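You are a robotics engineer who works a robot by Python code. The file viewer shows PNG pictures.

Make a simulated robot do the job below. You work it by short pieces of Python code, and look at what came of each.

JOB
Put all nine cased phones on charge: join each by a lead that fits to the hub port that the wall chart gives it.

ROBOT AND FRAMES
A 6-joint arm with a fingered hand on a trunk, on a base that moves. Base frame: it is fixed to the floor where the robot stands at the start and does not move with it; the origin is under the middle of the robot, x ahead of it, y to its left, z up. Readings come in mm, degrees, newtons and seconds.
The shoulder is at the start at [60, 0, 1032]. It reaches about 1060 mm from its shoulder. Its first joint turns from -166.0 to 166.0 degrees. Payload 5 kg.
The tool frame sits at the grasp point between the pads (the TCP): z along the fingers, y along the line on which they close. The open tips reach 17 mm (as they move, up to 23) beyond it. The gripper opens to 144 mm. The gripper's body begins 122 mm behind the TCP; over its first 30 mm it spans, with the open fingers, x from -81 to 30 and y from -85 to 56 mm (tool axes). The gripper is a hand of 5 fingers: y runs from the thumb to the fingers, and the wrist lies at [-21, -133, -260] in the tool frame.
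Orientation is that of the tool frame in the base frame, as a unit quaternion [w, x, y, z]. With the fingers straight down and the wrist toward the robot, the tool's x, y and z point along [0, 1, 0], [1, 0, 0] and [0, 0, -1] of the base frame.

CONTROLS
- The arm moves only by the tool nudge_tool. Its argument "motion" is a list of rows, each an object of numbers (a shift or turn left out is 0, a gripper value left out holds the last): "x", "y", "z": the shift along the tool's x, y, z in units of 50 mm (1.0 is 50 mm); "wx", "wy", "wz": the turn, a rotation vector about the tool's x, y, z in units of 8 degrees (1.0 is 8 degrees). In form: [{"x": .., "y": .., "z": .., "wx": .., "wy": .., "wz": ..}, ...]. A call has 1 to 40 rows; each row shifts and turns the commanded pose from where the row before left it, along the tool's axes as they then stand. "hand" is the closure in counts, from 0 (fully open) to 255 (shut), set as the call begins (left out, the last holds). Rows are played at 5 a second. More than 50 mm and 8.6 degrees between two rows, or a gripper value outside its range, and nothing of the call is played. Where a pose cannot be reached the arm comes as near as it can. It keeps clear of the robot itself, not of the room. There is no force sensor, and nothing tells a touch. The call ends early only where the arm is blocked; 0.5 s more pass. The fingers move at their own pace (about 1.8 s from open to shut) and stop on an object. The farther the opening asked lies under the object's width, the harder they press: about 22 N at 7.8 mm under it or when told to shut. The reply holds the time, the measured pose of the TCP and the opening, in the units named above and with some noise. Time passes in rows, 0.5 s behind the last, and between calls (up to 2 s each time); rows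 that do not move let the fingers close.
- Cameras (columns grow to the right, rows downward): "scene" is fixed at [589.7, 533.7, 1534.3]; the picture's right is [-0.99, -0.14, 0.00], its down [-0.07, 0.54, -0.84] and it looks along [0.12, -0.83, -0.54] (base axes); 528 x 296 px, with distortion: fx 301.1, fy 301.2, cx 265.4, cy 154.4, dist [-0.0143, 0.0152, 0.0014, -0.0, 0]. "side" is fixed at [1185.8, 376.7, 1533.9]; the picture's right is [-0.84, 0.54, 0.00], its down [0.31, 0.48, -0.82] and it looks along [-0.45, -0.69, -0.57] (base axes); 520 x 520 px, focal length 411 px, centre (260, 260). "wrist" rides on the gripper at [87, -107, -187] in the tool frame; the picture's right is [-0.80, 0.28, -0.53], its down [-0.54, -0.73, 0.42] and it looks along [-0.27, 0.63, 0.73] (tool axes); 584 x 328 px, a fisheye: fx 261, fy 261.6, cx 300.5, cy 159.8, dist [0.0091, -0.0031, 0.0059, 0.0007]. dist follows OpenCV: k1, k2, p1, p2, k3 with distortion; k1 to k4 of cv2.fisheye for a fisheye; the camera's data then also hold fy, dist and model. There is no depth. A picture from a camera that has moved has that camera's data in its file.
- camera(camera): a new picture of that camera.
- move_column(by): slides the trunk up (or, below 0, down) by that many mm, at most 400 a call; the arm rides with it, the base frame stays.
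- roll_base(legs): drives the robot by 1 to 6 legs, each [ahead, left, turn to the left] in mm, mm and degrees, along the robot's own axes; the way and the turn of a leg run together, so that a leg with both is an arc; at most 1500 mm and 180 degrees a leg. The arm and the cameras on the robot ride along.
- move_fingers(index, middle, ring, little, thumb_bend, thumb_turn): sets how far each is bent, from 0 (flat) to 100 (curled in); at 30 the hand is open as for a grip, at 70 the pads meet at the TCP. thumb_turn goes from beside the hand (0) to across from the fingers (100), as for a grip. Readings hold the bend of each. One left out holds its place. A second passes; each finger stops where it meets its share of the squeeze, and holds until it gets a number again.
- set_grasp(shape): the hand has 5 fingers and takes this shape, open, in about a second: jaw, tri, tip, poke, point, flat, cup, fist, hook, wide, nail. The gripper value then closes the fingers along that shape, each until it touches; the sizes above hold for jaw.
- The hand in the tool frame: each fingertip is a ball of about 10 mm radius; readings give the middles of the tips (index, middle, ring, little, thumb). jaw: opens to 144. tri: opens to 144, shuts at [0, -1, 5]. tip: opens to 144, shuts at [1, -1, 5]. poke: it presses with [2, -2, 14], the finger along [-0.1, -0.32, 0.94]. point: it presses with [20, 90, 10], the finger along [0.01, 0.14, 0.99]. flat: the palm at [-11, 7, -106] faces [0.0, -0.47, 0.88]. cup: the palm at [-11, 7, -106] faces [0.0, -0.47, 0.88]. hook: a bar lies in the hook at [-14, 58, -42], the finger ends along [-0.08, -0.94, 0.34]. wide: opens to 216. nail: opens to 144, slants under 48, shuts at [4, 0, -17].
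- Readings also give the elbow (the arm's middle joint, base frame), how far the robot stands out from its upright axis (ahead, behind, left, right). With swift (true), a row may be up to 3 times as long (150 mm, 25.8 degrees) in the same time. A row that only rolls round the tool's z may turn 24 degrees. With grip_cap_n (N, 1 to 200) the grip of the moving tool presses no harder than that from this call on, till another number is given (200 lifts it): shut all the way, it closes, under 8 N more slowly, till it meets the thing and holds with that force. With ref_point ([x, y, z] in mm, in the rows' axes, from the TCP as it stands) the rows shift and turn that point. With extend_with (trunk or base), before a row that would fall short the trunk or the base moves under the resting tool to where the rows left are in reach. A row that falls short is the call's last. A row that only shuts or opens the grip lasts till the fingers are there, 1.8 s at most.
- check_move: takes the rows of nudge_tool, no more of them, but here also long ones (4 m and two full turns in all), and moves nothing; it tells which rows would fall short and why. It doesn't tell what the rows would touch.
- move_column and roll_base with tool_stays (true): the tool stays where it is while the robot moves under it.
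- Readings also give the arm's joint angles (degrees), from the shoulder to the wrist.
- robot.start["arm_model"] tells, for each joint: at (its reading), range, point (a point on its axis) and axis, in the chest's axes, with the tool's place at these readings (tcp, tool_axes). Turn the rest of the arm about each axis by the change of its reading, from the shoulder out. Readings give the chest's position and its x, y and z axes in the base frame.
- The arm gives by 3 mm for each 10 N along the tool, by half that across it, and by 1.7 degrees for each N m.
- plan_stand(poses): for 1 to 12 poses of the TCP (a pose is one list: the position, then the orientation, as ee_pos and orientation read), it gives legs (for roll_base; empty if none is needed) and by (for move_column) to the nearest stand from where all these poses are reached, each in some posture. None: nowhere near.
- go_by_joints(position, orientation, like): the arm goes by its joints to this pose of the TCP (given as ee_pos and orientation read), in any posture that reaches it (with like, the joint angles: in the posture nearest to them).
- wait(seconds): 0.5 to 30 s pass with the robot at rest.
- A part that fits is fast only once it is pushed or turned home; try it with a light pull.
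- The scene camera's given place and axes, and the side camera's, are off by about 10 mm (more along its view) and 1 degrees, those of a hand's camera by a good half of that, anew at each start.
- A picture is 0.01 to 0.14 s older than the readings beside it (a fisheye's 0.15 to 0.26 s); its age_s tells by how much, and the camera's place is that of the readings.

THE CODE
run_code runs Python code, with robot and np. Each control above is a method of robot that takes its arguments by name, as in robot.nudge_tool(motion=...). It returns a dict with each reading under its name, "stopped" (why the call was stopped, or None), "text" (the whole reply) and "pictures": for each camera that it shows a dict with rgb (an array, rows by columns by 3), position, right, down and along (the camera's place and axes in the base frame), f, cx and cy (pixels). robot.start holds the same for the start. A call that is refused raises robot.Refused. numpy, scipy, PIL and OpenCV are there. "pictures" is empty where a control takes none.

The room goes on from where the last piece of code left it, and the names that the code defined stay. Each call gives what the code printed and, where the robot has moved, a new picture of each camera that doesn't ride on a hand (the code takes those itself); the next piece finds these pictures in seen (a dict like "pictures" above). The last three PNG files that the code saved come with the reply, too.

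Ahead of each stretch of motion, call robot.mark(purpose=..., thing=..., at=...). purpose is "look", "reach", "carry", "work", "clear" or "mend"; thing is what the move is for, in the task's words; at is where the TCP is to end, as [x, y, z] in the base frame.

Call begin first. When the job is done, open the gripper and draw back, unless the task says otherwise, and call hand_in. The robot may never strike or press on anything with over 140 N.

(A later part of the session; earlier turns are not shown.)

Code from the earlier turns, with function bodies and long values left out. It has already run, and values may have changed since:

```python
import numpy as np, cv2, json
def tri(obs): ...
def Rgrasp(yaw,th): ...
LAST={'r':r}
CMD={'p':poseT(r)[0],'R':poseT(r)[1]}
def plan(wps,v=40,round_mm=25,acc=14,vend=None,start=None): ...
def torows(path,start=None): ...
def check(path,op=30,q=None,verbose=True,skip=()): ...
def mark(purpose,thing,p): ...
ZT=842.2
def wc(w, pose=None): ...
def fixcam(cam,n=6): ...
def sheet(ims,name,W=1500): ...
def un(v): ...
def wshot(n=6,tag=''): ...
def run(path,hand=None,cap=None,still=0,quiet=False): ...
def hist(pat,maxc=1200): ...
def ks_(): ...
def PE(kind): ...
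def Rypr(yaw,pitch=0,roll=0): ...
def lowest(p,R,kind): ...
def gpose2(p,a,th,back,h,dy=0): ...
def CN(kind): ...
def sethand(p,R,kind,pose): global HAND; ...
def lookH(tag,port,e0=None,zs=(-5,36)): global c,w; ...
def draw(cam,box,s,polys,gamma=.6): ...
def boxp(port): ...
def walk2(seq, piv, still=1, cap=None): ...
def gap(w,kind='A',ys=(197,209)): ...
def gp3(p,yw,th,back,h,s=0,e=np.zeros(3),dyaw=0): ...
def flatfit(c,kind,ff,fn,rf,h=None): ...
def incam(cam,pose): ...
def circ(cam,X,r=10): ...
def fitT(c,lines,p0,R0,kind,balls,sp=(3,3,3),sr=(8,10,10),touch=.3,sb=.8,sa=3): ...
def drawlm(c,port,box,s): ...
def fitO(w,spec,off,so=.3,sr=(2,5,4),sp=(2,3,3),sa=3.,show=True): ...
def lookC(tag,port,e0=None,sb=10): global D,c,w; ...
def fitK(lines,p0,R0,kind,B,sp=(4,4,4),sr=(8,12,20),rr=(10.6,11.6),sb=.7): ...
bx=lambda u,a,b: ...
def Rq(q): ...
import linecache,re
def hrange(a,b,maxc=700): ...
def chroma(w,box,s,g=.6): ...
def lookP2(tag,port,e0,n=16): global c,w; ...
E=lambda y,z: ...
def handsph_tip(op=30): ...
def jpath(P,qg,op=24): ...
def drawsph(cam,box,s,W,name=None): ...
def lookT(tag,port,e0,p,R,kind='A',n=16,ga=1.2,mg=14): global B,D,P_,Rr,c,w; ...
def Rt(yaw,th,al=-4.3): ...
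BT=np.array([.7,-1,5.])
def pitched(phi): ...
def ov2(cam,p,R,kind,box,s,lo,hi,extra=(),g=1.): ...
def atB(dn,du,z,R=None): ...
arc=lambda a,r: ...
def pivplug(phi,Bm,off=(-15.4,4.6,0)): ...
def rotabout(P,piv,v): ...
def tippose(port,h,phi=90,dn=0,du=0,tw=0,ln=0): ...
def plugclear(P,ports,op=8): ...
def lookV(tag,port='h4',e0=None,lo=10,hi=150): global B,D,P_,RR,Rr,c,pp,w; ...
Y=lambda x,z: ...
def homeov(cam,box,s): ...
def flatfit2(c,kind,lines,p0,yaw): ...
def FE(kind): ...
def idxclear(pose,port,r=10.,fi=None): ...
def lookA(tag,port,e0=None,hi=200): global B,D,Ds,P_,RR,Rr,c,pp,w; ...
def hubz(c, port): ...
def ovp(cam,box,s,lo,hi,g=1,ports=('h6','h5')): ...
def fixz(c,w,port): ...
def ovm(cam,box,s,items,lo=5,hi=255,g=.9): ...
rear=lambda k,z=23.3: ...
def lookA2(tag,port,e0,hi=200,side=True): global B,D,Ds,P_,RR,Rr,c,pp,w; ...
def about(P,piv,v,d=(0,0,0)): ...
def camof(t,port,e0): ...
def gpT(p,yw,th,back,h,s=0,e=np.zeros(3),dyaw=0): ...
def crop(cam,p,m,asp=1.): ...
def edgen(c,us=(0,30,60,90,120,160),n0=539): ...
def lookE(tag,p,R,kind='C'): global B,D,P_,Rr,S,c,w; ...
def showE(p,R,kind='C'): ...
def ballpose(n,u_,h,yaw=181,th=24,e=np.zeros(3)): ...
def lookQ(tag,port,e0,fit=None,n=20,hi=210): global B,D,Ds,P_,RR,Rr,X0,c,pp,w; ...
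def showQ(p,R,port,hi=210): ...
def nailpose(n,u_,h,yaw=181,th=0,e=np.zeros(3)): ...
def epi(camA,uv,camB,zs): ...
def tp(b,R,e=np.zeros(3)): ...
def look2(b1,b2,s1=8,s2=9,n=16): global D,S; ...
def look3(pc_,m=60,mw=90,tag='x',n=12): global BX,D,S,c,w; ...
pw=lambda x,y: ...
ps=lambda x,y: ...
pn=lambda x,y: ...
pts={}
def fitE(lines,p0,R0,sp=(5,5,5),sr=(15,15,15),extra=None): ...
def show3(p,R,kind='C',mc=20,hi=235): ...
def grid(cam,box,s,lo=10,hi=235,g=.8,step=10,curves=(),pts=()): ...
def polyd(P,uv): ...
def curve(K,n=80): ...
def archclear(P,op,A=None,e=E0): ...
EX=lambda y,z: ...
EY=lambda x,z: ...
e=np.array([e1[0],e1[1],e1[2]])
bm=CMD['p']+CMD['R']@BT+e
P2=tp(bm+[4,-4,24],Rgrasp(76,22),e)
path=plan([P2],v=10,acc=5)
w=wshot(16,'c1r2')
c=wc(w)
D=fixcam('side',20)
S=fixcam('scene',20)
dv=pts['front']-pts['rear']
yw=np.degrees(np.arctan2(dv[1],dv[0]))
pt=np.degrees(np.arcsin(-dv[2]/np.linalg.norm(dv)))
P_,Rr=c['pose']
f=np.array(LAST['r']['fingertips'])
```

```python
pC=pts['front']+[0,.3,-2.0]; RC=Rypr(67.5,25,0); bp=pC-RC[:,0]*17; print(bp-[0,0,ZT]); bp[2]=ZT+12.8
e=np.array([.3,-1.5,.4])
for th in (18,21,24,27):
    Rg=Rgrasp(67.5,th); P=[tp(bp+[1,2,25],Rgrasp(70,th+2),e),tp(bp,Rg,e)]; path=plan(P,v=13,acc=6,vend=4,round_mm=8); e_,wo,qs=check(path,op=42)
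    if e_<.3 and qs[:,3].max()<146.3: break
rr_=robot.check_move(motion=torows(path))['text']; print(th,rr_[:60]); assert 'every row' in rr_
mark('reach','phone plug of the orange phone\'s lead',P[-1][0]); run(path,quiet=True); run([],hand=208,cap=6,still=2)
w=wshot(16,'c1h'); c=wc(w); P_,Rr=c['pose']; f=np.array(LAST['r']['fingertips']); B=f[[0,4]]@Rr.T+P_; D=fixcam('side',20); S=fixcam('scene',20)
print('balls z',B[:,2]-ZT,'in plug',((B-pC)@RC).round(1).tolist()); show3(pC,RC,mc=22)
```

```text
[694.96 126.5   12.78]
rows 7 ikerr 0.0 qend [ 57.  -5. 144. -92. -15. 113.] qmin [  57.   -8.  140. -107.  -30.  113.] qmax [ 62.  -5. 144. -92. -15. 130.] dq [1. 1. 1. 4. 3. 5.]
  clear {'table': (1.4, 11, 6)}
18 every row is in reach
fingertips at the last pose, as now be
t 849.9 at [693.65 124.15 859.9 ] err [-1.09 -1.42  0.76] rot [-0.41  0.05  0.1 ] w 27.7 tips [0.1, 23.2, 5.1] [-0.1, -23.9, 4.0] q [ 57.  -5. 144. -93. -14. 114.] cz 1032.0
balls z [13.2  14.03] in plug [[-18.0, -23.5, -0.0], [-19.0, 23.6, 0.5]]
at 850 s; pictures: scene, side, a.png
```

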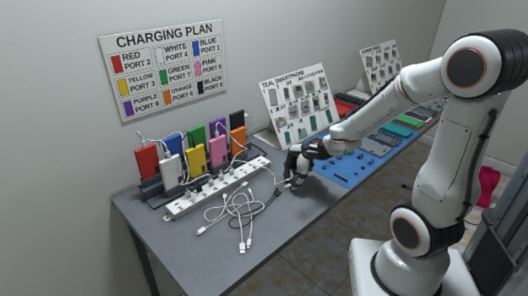

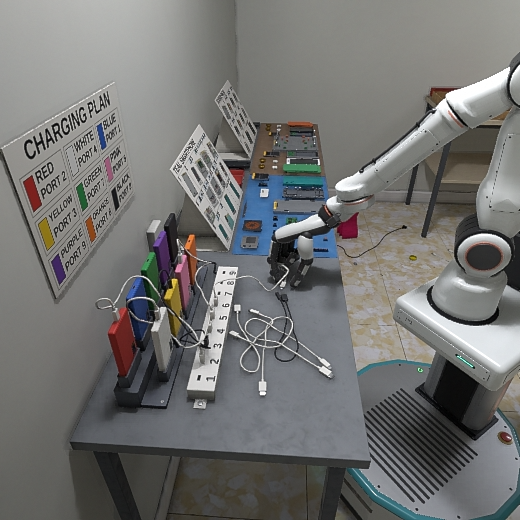

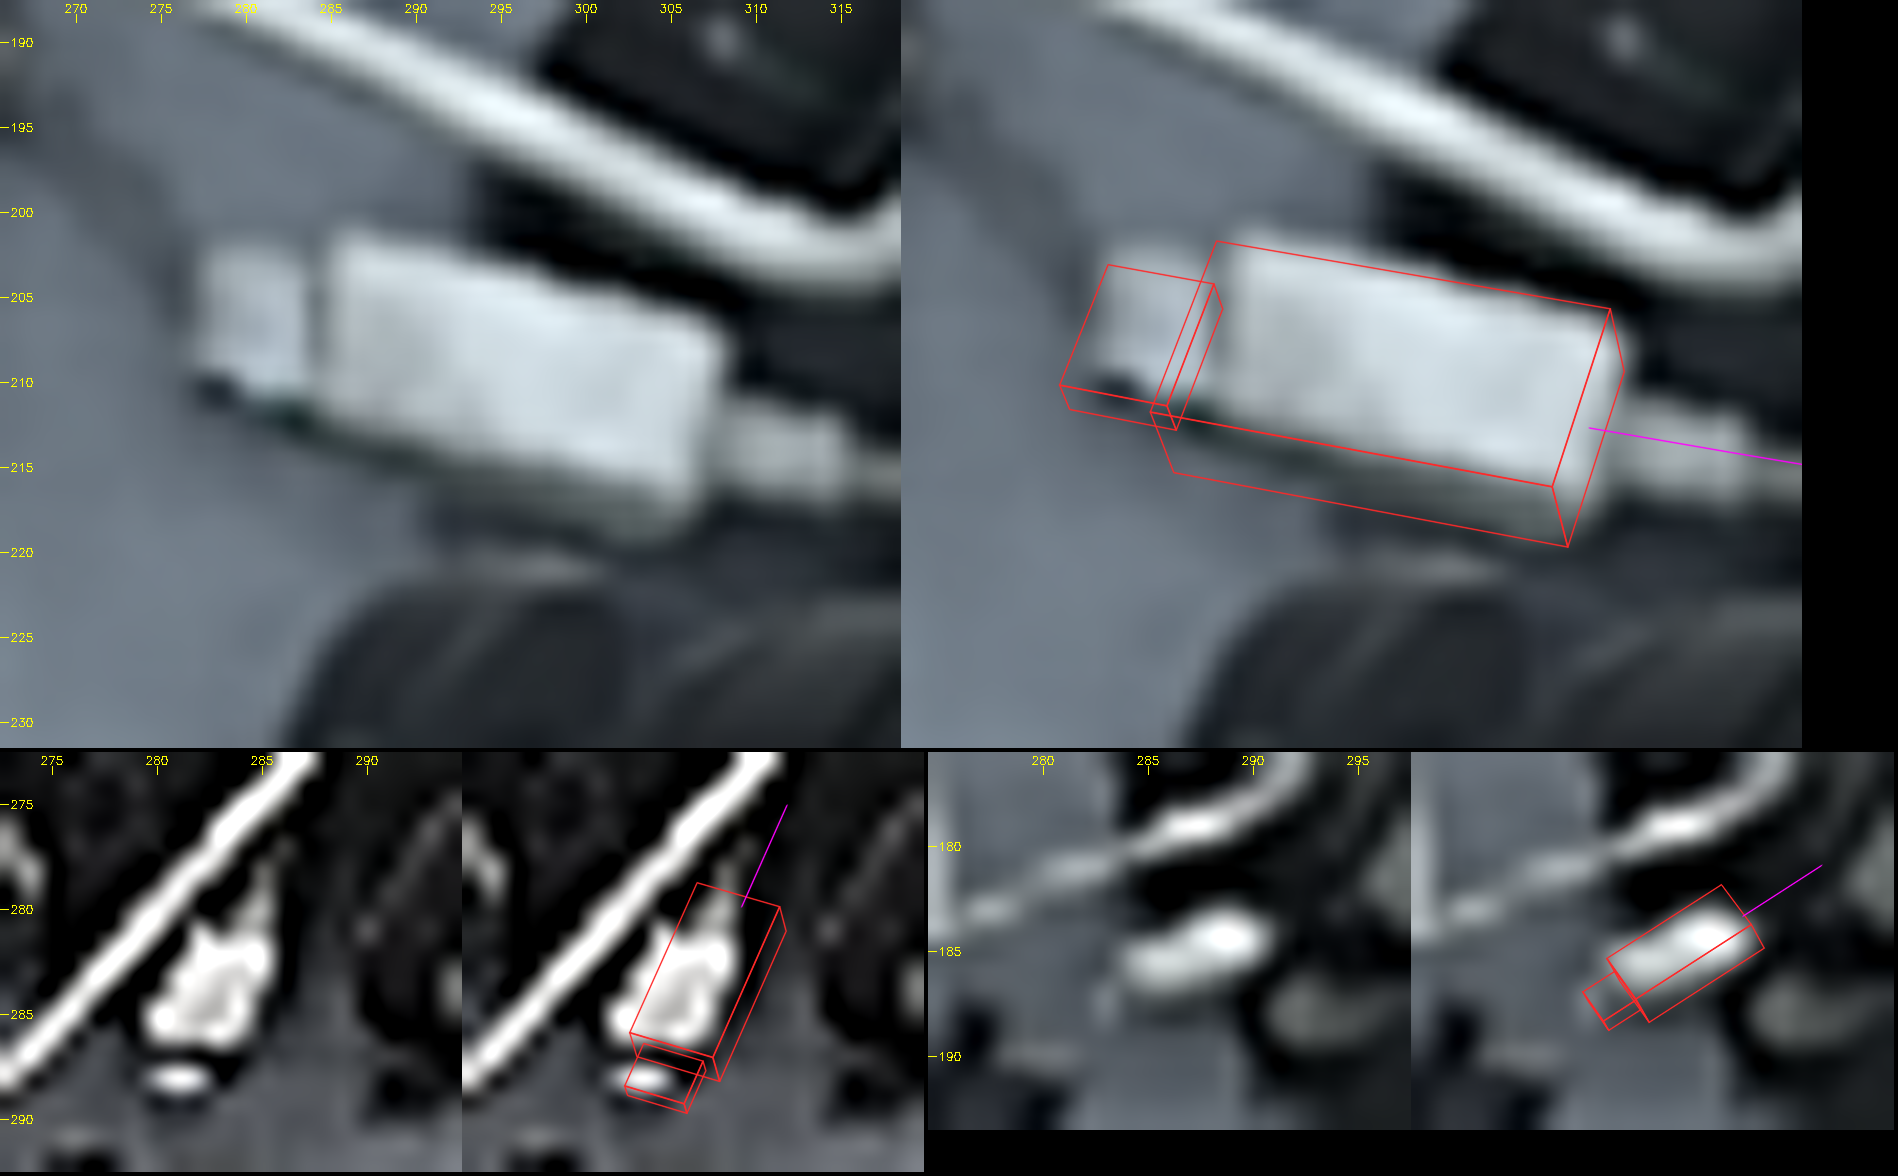

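```python
hist(r'move_fingers',maxc=500); print(LAST['r']['bend'],LAST['r']['fingertips'])
sheet([grid(c,(230,130,400,270),6),grid(D,(255,235,315,300),13,step=5)],'a.png',1960)
```

```text
##### code535
r=LAST['r']; print({k:v for k,v in r.items() if k not in('pictures','text')})
print(r['text'])
hist('move_fingers',maxc=700)
f=np.array(r['fingertips']); print((f@Rr.T+P_-X0).round(1))
##### code618
hist(r'move_fingers',maxc=500); print(LAST['r']['bend'],LAST['r']['fingertips'])
sheet([grid(c,(230,130,400,270),6),grid(D,(255,235,315,300),13,step=5)],'a.png',1960)

[62.0, 93.0, 95.0, 96.0, 63.0, 100.0] [[0.1, 23.2, 5.1], [-11.9, -4.7, -67.5], [-36.2, -9.6, -77.8], [-50.7, -11.4, -88.0], [-0.1, -23.9, 4.0]]
at 850 s; pictures: a.png
```

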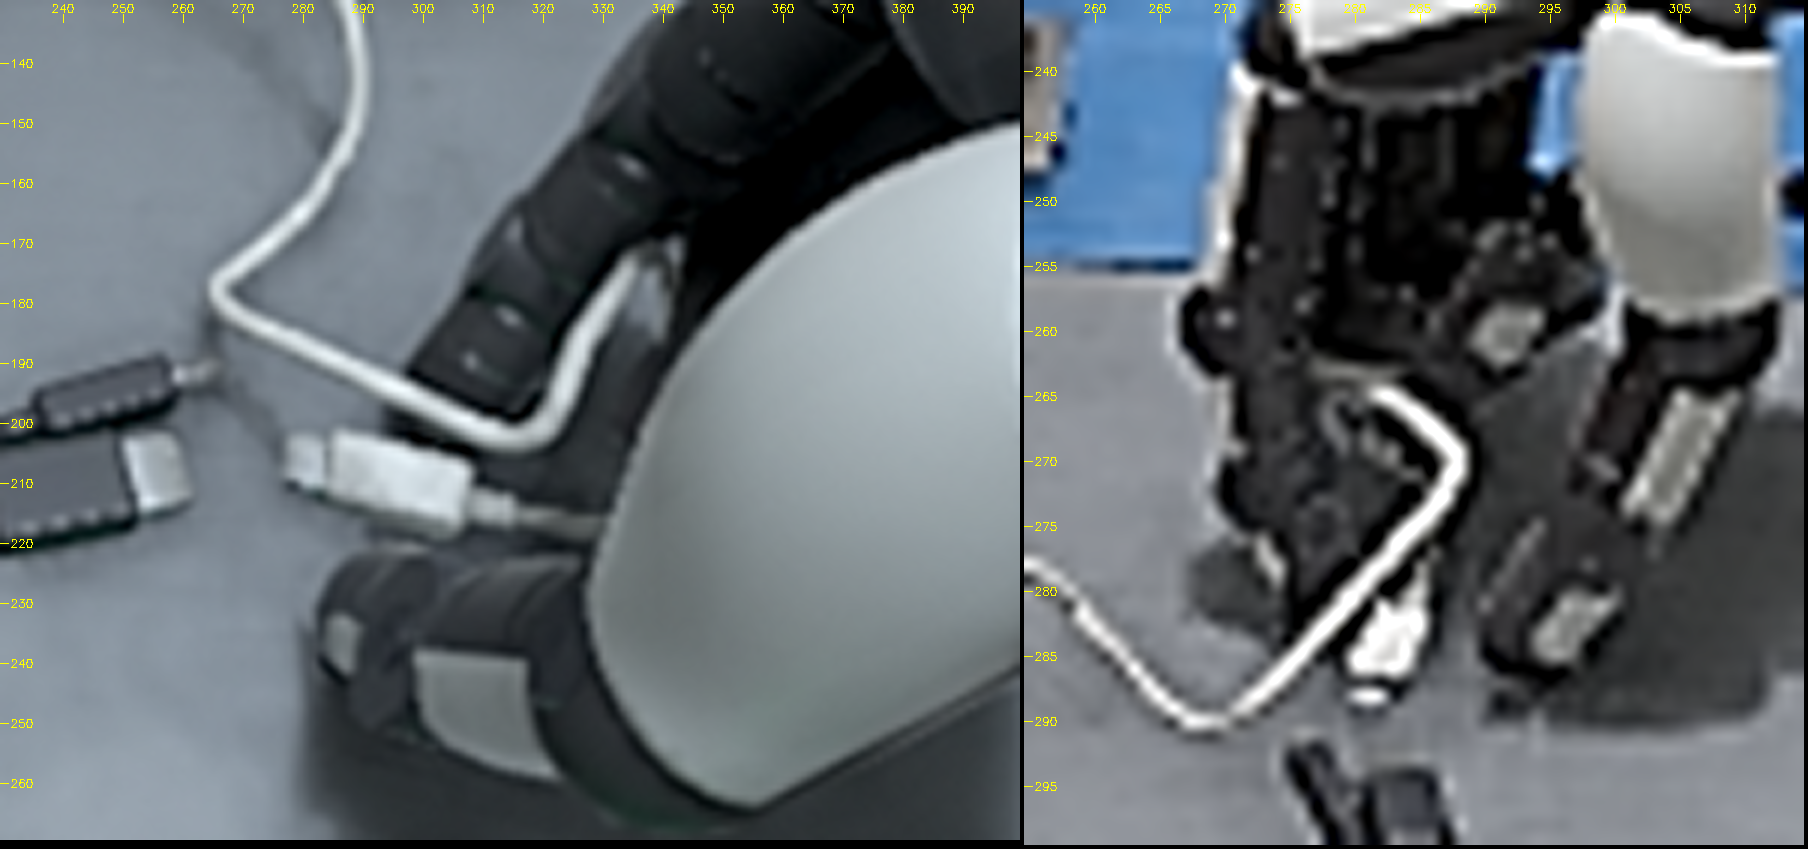

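```python
r=robot.move_fingers(middle=100,ring=100,little=100); LAST['r']=r; print(r['bend'],r['fingertips'])
w=wshot(16,'c1i'); c=wc(w); D=fixcam('side',20); S=fixcam('scene',20)
sheet([ov2(c,pC,RC,'C',(270,188,322,232),17,15,235,g=.9),ov2(D,pC,RC,'C',(272,258,296,294),17,20,255),ov2(S,pC,RC,'C',(278,168,302,194),19,20,255)],'a.png',1960)
```

```text
[63.0, 95.0, 98.0, 99.0, 63.0, 100.0] [[1.0, 21.5, 4.9], [-13.4, -4.2, -71.9], [-35.5, -11.0, -83.9], [-52.1, -12.9, -93.0], [-0.1, -23.9, 4.0]]
at 851 s; pictures: scene, side, a.png
```

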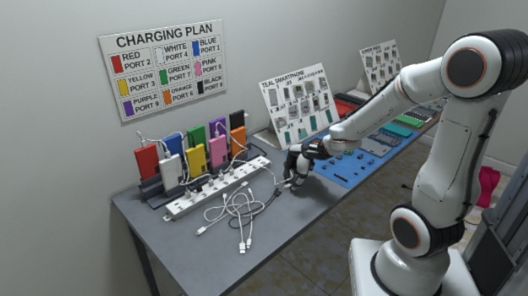

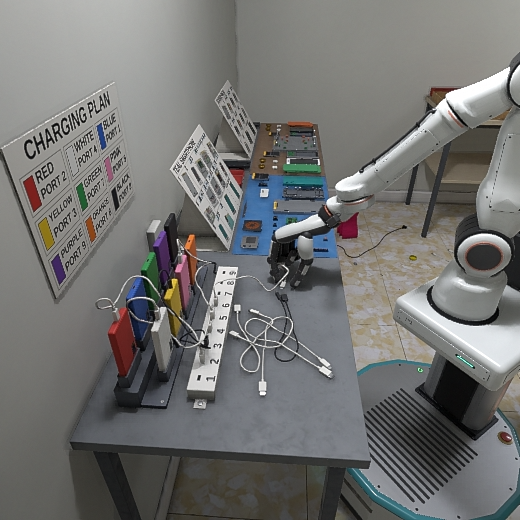

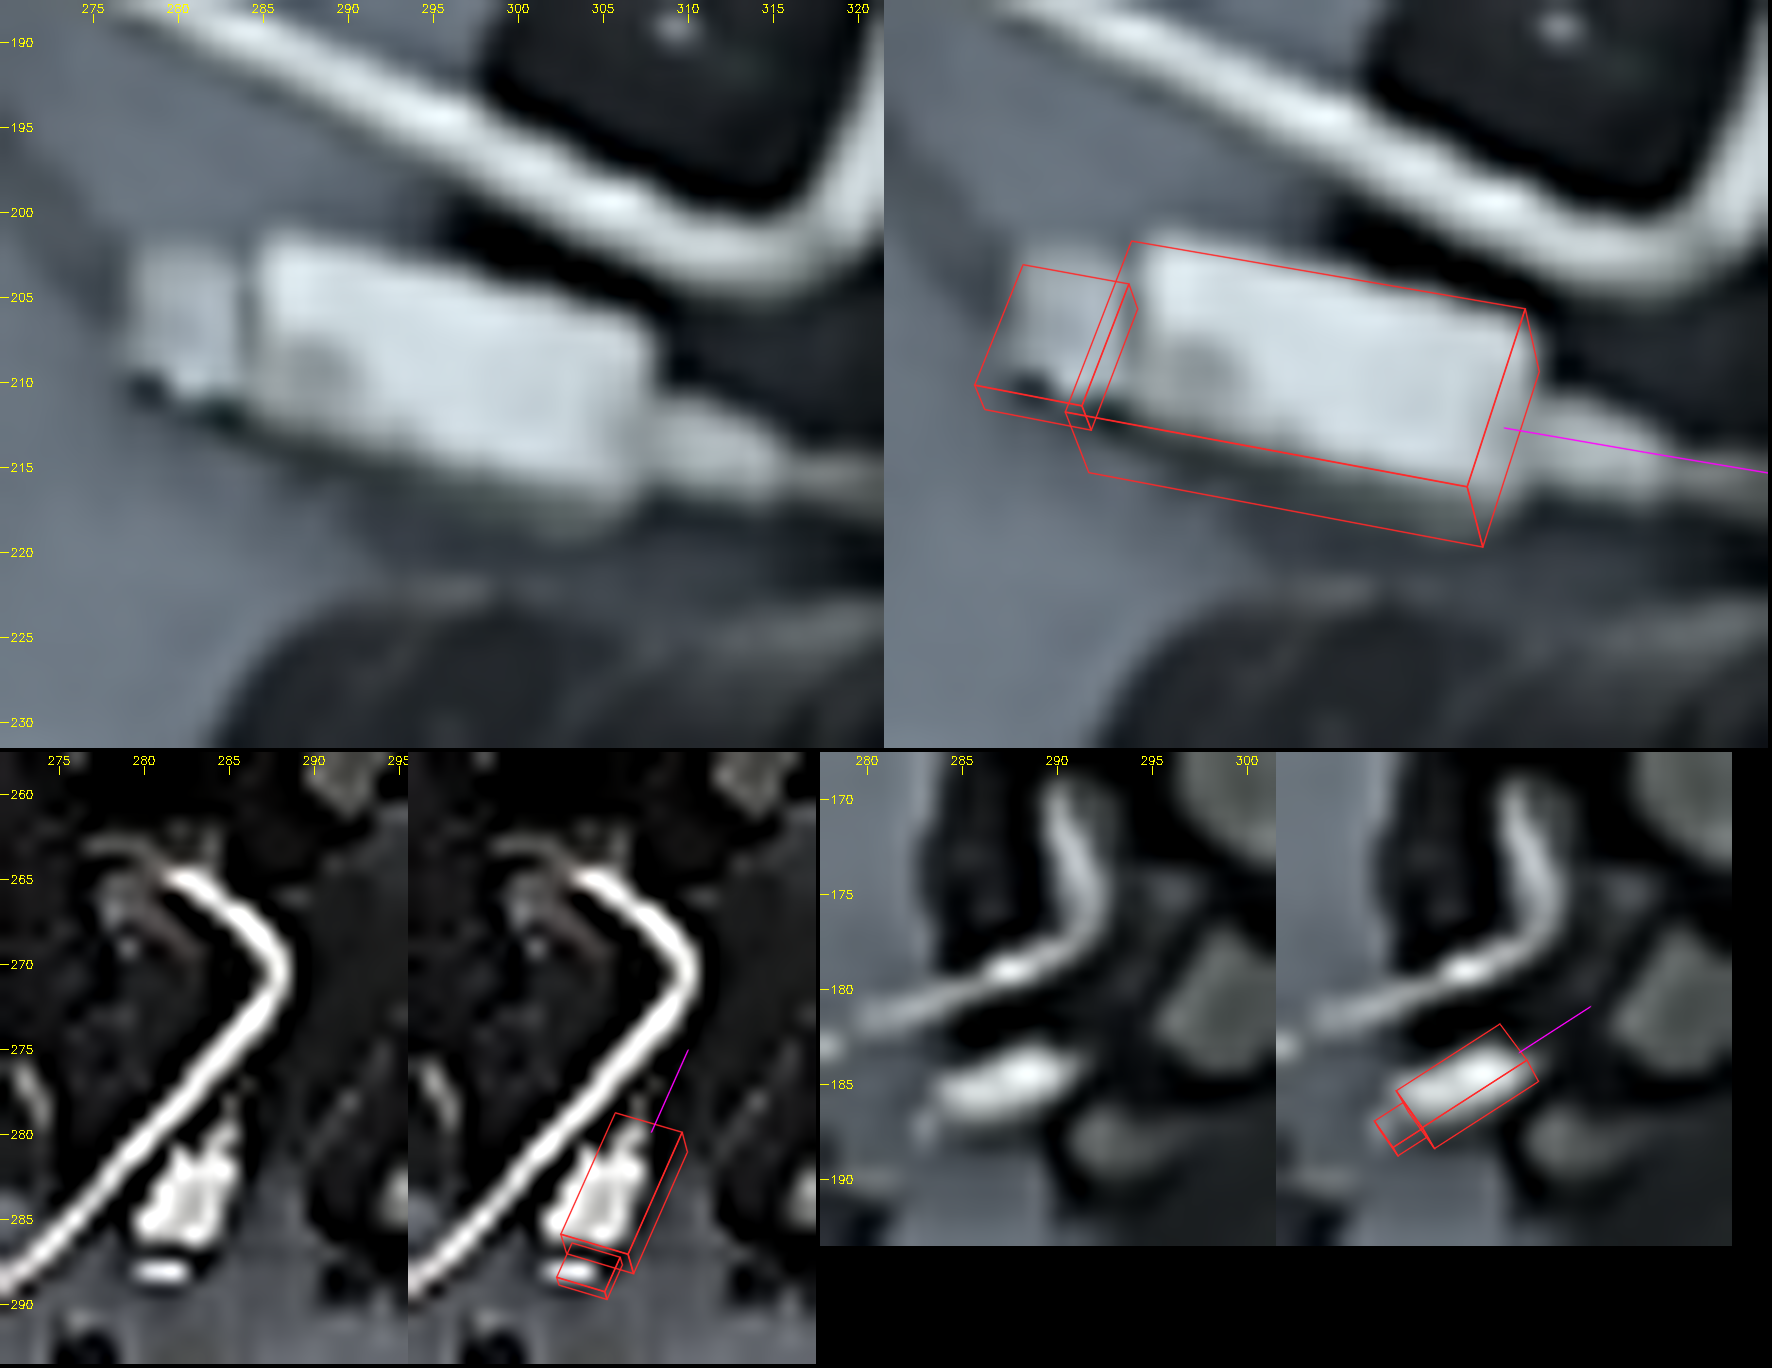

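```python
mark('mend','phone plug of the orange phone\'s lead',[694,130,ZT+100])
P1=tp([694,130,ZT+42],Rgrasp(72,21),e); run(plan([P1],v=14,acc=7),hand=208,cap=10,quiet=True); run([],hand=255,still=1,quiet=True)
P2=tp([694,130,ZT+68],Rgrasp(72,22),e); run(plan([P2],v=12,acc=6),still=1,quiet=True); run([],hand=180,still=2,quiet=True)
P3=tp([696,128,ZT+102],Rgrasp(70,22),e); run(plan([P3],v=16,acc=8),still=0,cap=200)
r=robot.move_fingers(middle=12); LAST['r']=r; print(r['bend'],r['fingertips'])
w=wshot(16,'c1j'); c=wc(w); D=fixcam('side',20); S=fixcam('scene',20)
sheet([grid(c,(255,190,335,270),11,step=5),grid(D,(265,255,305,300),19,step=5),grid(S,(268,160,308,198),13,step=5)],'a.png',1960)
```

```text
t 858.0 at [694.82 124.92 948.3 ] err [-0.95 -1.86  0.13] rot [-0.06  0.29  0.43] w 44.1 tips [0.8, 31.6, 6.2] [0.4, -32.7, 3.4] q [  61.  -14.  139. -122.  -30.  150.] cz 1032.0
[58.0, 84.0, 95.0, 96.0, 57.0, 100.0] [[1.1, 30.2, 6.7], [-14.1, -1.0, -45.2], [-34.5, -9.7, -77.5], [-51.7, -11.8, -88.1], [0.4, -32.7, 3.4]]
at 859 s; pictures: scene, side, a.png
```

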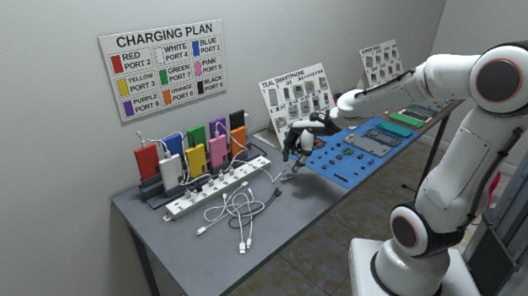

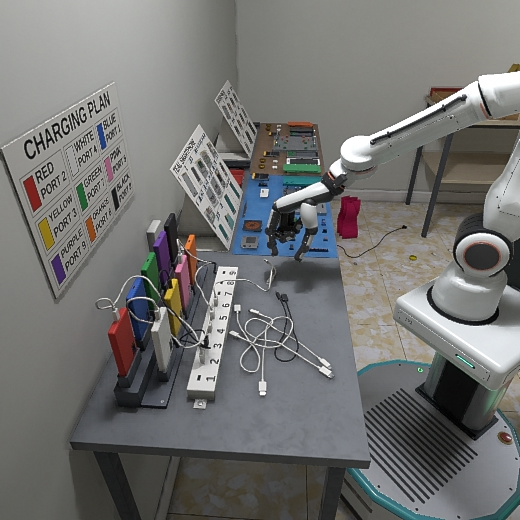

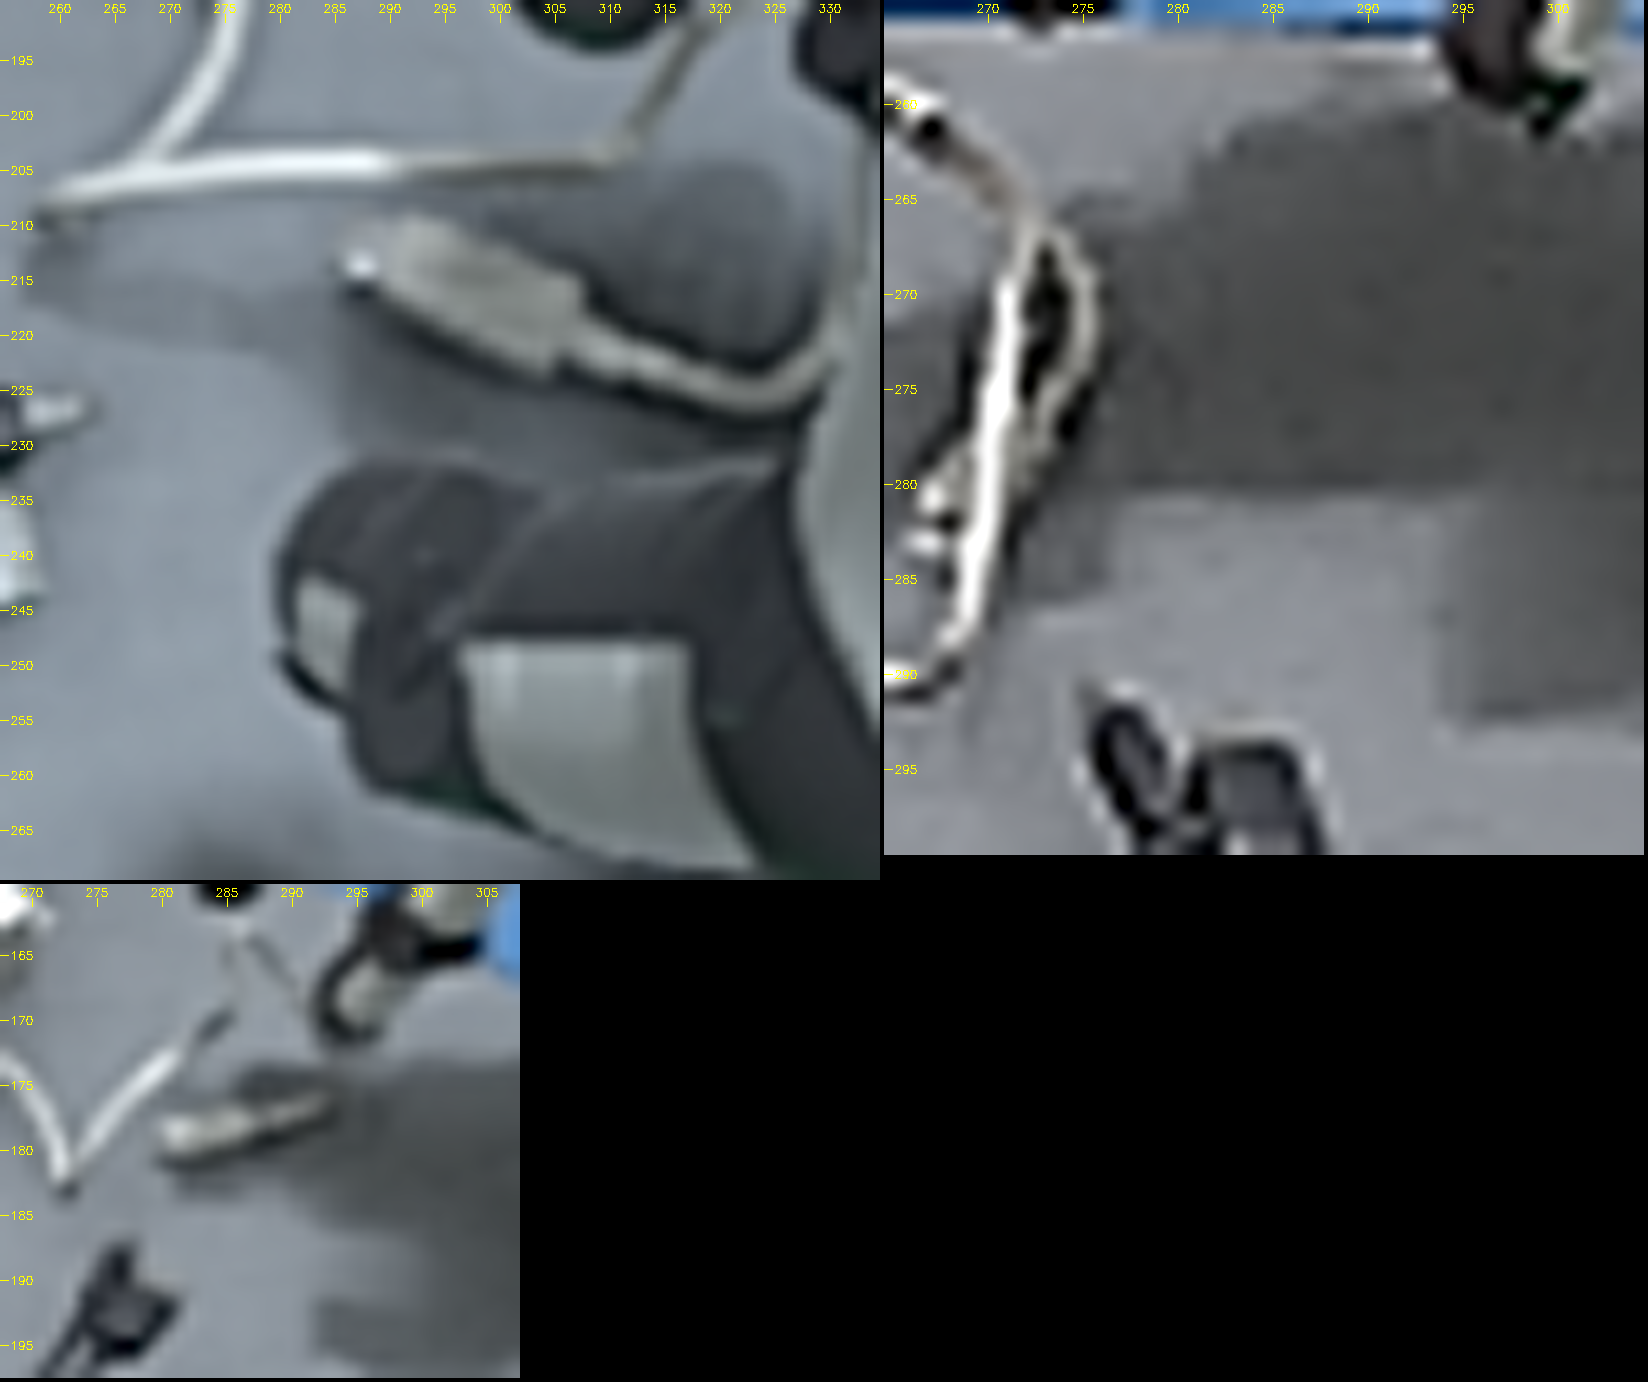

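```python
print(LAST['r']['text'][:700]); r=robot.camera(camera='side'); print({k:v for k,v in r.items() if k not in('pictures',)})
w=wshot(16,'c1k'); c=wc(w); D=fixcam('side',20); S=fixcam('scene',20)
for nm,a,b,d in [('front',(268,281),(280.8,178.8),(291,213.3)),('rear',(271.7,278),(286.5,178),(305.5,219.7)),('bend',(275.3,272),(292.5,176),(323,225))]:
    X,res=tri([(D,a),(S,b),(c,d)]); print(nm,(X-[0,0,ZT]).round(1),np.round(res,1).tolist()); pts[nm]=X
sheet([grid(c,(230,130,400,270),6),grid(D,(235,215,315,300),10,step=5),grid(S,(245,135,315,198),8,step=5)],'a.png',1960)
```

```text
t: 859.3
ee_pos: [628.0, -322.2, 948.1]
orientation: [-0.056, 0.941, 0.279, 0.182]
gripper_width: 49.2
shape: fingers
bend: [58.0, 84.0, 95.0, 96.0, 57.0, 100.0]
fingertips: [[1.1, 30.2, 6.7], [-14.1, -1.0, -45.2], [-34.5, -9.7, -77.5], [-51.7, -11.8, -88.1], [0.4, -32.7, 3.4]]
joint angles: [61.1, -14.1, 0.0, 138.9, -121.7, -30.3, 150.2]
elbow: [285.6, 44.3, 1381.9]
trunk travel left (down, up): [-441.0, 149.0]
robot x, y, heading: [250.0, -2.5, -0.2]
stands out: [418.0, 319.0, 319.0, 419.0]
chest position: [249.1, 0.0, 1032.0]
chest axes: [[1.0, -0.003, 0.0], [0.003, 1.0, 0.0002], [0.0, -0.0002, 1.0]]
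{'stopped': None, 'text': 'taken', 'taken': ''}
front [740.5 118.5   6.7] [[0.3, 0.1], [0.2, 0.2], [0.1, -1.5]]
rear [731.7  98.3   3.8] [[0.1, -0.3], [-0.1, 0.3], [0.2, -0.5]]
bend [722.5  75.6   7.4] [[0.1, -0.1], [-0.1, 0.1], [0.2, -0.1]]
at 859 s; pictures: a.png
```

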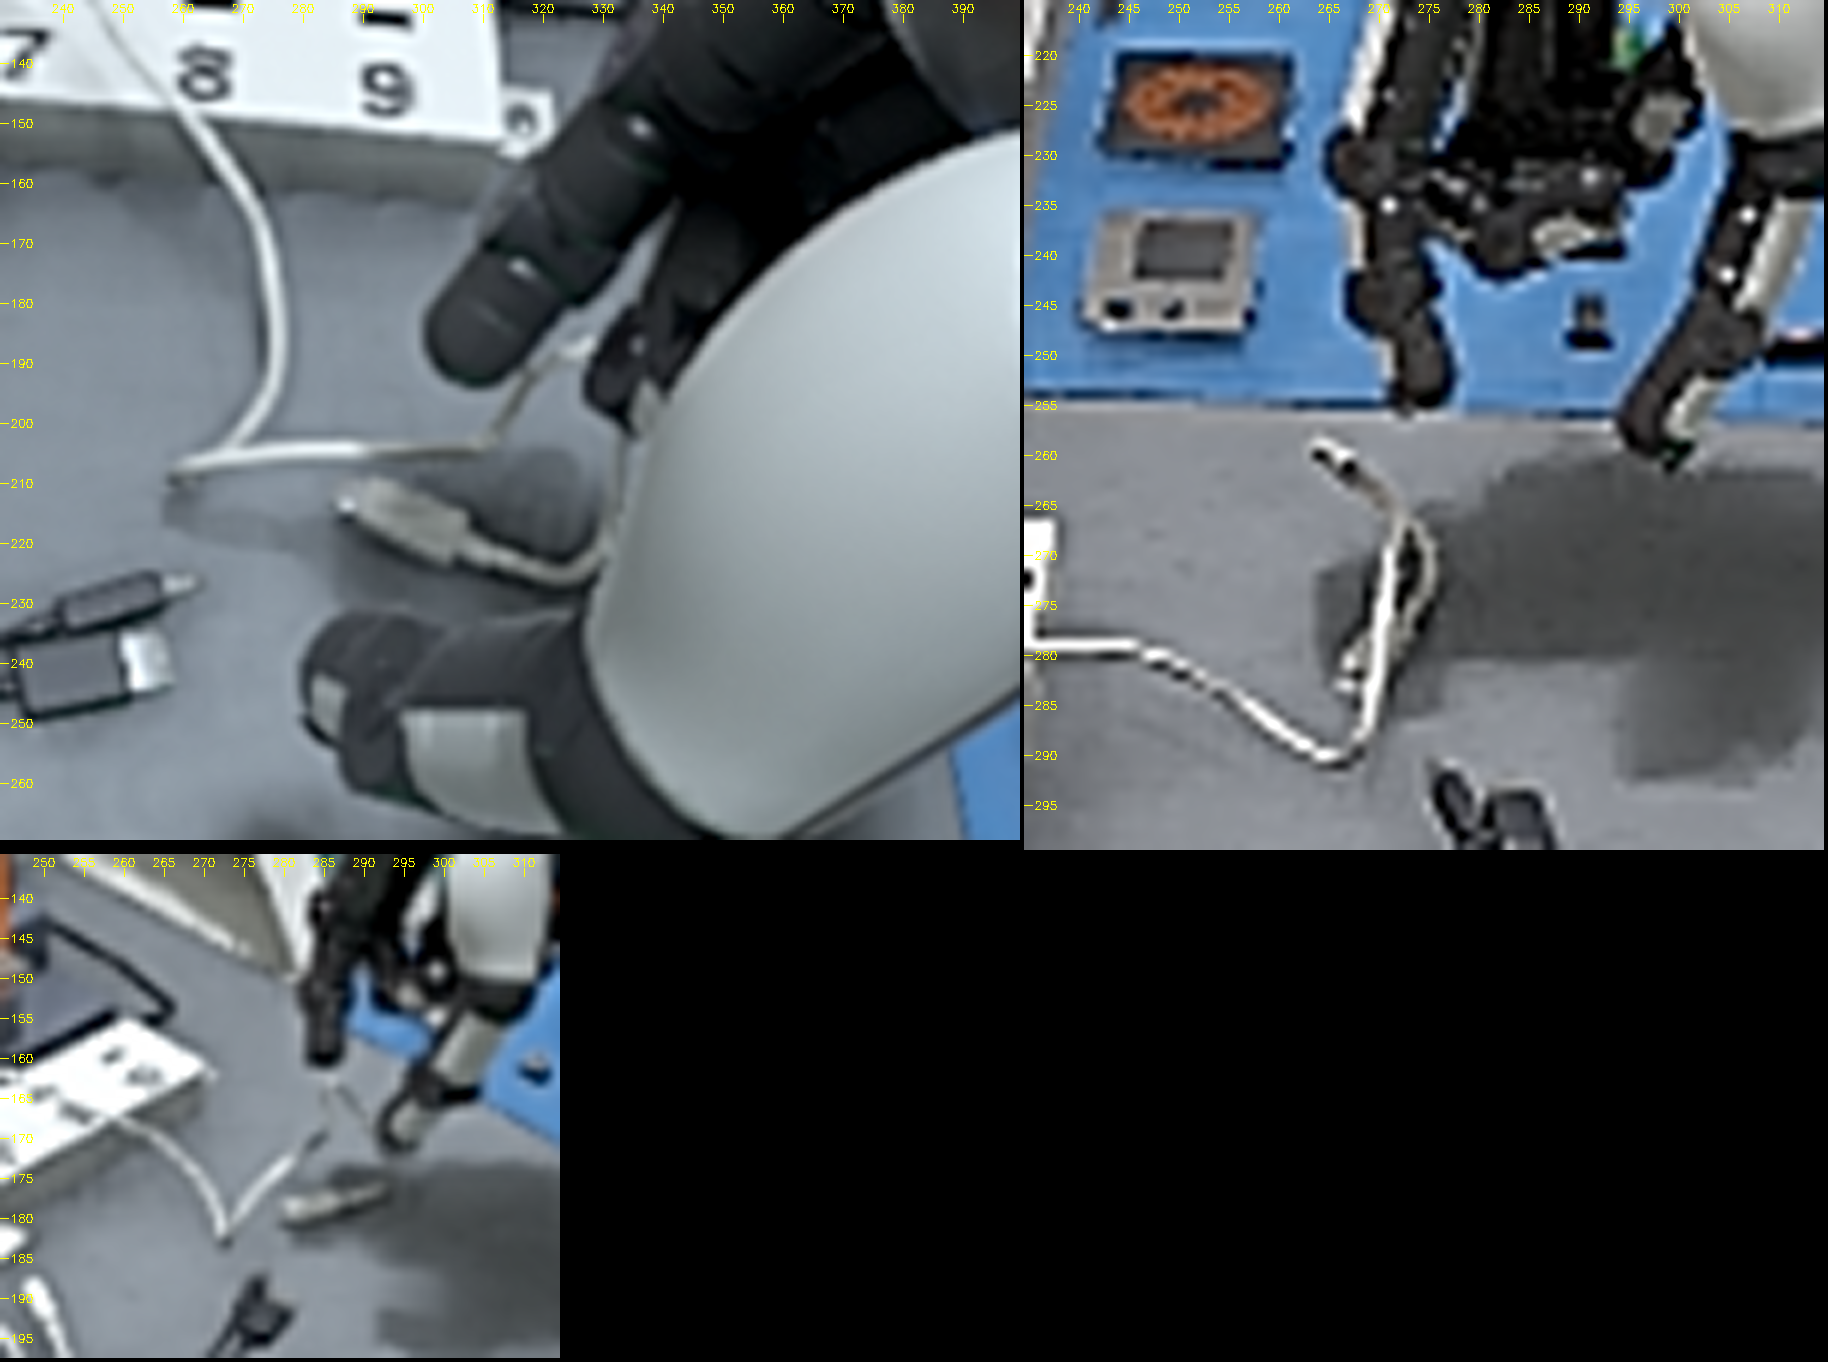

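```python
import io,contextlib
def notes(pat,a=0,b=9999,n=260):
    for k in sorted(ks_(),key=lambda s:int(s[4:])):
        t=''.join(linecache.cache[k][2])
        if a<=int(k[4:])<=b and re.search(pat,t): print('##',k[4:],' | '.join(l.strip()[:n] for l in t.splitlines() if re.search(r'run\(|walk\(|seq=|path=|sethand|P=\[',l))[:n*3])
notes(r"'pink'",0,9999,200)
```

```text
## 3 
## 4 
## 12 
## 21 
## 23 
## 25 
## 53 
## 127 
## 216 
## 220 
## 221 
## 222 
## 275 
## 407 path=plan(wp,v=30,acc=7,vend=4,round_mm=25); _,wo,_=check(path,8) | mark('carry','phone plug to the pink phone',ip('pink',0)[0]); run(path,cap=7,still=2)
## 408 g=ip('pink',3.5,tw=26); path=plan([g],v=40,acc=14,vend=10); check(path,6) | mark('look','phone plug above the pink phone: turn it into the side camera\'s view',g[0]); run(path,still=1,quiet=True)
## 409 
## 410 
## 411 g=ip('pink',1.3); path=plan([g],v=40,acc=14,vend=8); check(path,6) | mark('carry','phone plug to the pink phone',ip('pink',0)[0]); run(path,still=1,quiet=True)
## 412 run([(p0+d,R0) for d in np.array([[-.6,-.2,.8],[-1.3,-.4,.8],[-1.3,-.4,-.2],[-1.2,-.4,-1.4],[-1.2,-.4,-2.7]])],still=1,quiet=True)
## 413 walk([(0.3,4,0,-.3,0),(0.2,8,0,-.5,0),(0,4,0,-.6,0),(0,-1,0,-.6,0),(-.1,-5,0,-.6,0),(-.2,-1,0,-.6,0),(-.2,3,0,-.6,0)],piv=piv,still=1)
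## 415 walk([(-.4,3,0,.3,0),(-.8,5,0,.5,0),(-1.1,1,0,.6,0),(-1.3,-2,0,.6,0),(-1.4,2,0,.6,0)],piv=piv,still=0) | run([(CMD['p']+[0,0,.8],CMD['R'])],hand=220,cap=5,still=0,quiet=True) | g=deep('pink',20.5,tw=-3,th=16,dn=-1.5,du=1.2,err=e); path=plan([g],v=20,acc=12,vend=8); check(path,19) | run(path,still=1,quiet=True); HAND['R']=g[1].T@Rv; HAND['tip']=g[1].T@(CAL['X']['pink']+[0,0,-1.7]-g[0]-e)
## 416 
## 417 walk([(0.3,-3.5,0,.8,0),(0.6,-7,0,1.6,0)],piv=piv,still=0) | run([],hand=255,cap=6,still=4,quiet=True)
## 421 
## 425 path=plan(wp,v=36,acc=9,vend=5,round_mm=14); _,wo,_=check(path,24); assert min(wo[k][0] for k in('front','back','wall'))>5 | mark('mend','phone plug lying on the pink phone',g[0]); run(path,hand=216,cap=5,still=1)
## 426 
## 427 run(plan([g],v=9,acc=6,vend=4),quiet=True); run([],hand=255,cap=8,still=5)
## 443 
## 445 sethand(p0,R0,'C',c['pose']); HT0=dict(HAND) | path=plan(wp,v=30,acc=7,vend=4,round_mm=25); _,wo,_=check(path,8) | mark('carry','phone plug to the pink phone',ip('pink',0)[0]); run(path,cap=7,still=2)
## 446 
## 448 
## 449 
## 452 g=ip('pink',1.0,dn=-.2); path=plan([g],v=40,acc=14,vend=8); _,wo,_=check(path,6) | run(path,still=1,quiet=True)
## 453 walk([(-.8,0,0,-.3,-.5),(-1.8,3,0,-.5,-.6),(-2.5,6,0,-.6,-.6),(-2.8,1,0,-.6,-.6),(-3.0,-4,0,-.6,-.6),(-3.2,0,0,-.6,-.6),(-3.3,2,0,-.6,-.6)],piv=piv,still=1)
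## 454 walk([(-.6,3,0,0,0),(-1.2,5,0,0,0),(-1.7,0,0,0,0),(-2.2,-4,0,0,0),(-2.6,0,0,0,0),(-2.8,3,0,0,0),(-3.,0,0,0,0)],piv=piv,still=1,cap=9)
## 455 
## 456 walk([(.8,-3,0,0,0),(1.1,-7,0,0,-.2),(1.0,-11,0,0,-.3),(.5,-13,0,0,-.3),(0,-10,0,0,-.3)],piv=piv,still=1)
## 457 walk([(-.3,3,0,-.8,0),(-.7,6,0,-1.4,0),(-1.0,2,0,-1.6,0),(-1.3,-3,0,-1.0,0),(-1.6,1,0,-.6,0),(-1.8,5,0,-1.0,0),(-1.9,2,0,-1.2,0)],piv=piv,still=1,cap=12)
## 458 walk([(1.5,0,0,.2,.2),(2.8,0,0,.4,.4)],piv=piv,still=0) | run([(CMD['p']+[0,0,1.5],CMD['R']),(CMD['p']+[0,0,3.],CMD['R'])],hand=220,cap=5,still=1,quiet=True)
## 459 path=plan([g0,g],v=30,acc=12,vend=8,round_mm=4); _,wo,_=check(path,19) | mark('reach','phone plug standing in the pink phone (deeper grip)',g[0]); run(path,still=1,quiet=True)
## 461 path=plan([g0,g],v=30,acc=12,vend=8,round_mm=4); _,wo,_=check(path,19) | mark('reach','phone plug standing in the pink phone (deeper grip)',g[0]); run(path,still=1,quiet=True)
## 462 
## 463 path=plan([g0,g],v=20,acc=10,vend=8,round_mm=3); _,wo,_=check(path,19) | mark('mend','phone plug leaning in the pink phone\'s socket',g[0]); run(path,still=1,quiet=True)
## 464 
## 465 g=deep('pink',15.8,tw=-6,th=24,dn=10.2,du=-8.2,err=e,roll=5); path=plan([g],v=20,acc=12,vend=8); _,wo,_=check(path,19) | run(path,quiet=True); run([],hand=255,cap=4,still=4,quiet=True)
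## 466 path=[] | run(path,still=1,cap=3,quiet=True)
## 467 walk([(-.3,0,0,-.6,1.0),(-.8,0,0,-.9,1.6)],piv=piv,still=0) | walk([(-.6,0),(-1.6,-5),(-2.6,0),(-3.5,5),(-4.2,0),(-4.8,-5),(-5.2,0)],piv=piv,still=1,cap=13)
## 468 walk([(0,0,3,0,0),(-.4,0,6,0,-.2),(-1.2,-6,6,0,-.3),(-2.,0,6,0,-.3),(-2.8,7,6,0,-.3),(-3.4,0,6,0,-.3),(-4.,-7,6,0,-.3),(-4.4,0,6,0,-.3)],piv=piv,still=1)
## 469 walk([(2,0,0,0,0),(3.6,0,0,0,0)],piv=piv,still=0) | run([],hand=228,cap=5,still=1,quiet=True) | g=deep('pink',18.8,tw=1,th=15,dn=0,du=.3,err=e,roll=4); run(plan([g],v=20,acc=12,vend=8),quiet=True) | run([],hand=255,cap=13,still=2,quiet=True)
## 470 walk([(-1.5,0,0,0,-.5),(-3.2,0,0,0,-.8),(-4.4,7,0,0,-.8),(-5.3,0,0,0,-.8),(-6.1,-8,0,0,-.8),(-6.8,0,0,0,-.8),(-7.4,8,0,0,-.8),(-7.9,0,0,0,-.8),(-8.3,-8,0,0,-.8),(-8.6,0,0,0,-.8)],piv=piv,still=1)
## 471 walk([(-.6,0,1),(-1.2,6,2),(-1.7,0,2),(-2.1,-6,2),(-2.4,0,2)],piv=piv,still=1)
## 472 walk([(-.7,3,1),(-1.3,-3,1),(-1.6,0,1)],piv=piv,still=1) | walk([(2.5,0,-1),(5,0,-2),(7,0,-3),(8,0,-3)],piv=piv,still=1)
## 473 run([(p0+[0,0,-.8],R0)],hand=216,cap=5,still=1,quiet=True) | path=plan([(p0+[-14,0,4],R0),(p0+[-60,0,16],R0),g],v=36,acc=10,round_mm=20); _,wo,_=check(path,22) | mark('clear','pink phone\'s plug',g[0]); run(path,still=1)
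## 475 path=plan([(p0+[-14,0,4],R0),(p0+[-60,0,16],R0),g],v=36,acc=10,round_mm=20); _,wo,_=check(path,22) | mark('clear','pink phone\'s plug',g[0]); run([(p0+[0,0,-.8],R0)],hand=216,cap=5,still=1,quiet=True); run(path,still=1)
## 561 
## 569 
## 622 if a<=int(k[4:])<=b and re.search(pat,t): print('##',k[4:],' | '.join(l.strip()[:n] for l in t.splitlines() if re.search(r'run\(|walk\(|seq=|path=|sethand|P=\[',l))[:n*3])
at 859 s; pictures: none, as the robot has not moved
```

```python
for nm,a,b,d in [('top',(264,259),(286,163.3),(327,187)),('knee',(272,266),(285.3,169.5),(311,204)),('low',(266,291),(272.7,182),(259,208))]:
    X,res=tri([(D,a),(S,b),(c,d)]); print(nm,(X-[0,0,ZT]).round(1),np.round(res,1).tolist()); pts[nm]=X
pC=np.array([740.3,118.3,ZT+3.4]); RC=Rypr(66.5); e=np.array([-.3,-1.5,.5])
g=gpT(pC,66.5,24,19,13,0,e); P=[(g[0]+[6,0,70],g[1]),(g[0]+[3,0,25],g[1]),g]; path=plan(P,v=24,acc=8,vend=5,round_mm=15); _,wo,qs=check(path,op=64)
mark('reach','phone plug of the orange phone\'s lead',g[0]); run(path,hand=145,cap=10,quiet=True); run([],hand=200,still=2)
w=wshot(16,'c1l'); c=wc(w); P_,Rr=c['pose']; f=np.array(LAST['r']['fingertips']); B=f[[0,4]]@Rr.T+P_; D=fixcam('side',16); S=fixcam('scene',16)
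print(LAST['r']['shape'],LAST['r']['bend'],'balls z',B[:,2]-ZT,'in plug',((B-pC)@RC).round(1).tolist()); show3(pC,RC,mc=26)
```

```text
top [754.3  80.   52.5] [[0.2, 0.3], [-0.2, -0.2], [0.5, 0.3]]
knee [732.8 102.9  46.7] [[-0.4, 0.1], [0.6, -0.2], [-1.2, -0.0]]
low [743.9 160.6   9.3] [[0.4, -1.0], [-0.4, 1.0], [0.7, -1.2]]
rows 8 ikerr 0.0 qend [ 63.   4. 138. -84. -23. 109.] qmin [  61.  -13.  135. -120.  -29.  109.] qmax [ 63.   4. 138. -84. -23. 149.] dq [ 0.  4.  2.  8.  2. 10.]
  clear {'table': (1.5, 11, 7), 'hub': (39.7, 3, 7)}
t 863.1 at [731.24  96.99 858.8 ] err [-1.63 -2.53 -0.18] rot [-0.41  0.08  0.19] w 28.7 tips [1.1, 24.9, 5.4] [0.6, -27.0, 3.8] q [ 63.   3. 138. -85. -23. 109.] cz 1032.0
tip [60.0, 93.0, 95.0, 96.0, 61.0, 100.0] balls z [12.81 13.94] in plug [[-19.8, -25.2, 9.4], [-21.1, 26.7, 10.5]]
at 863 s; pictures: scene, side, a.png
```

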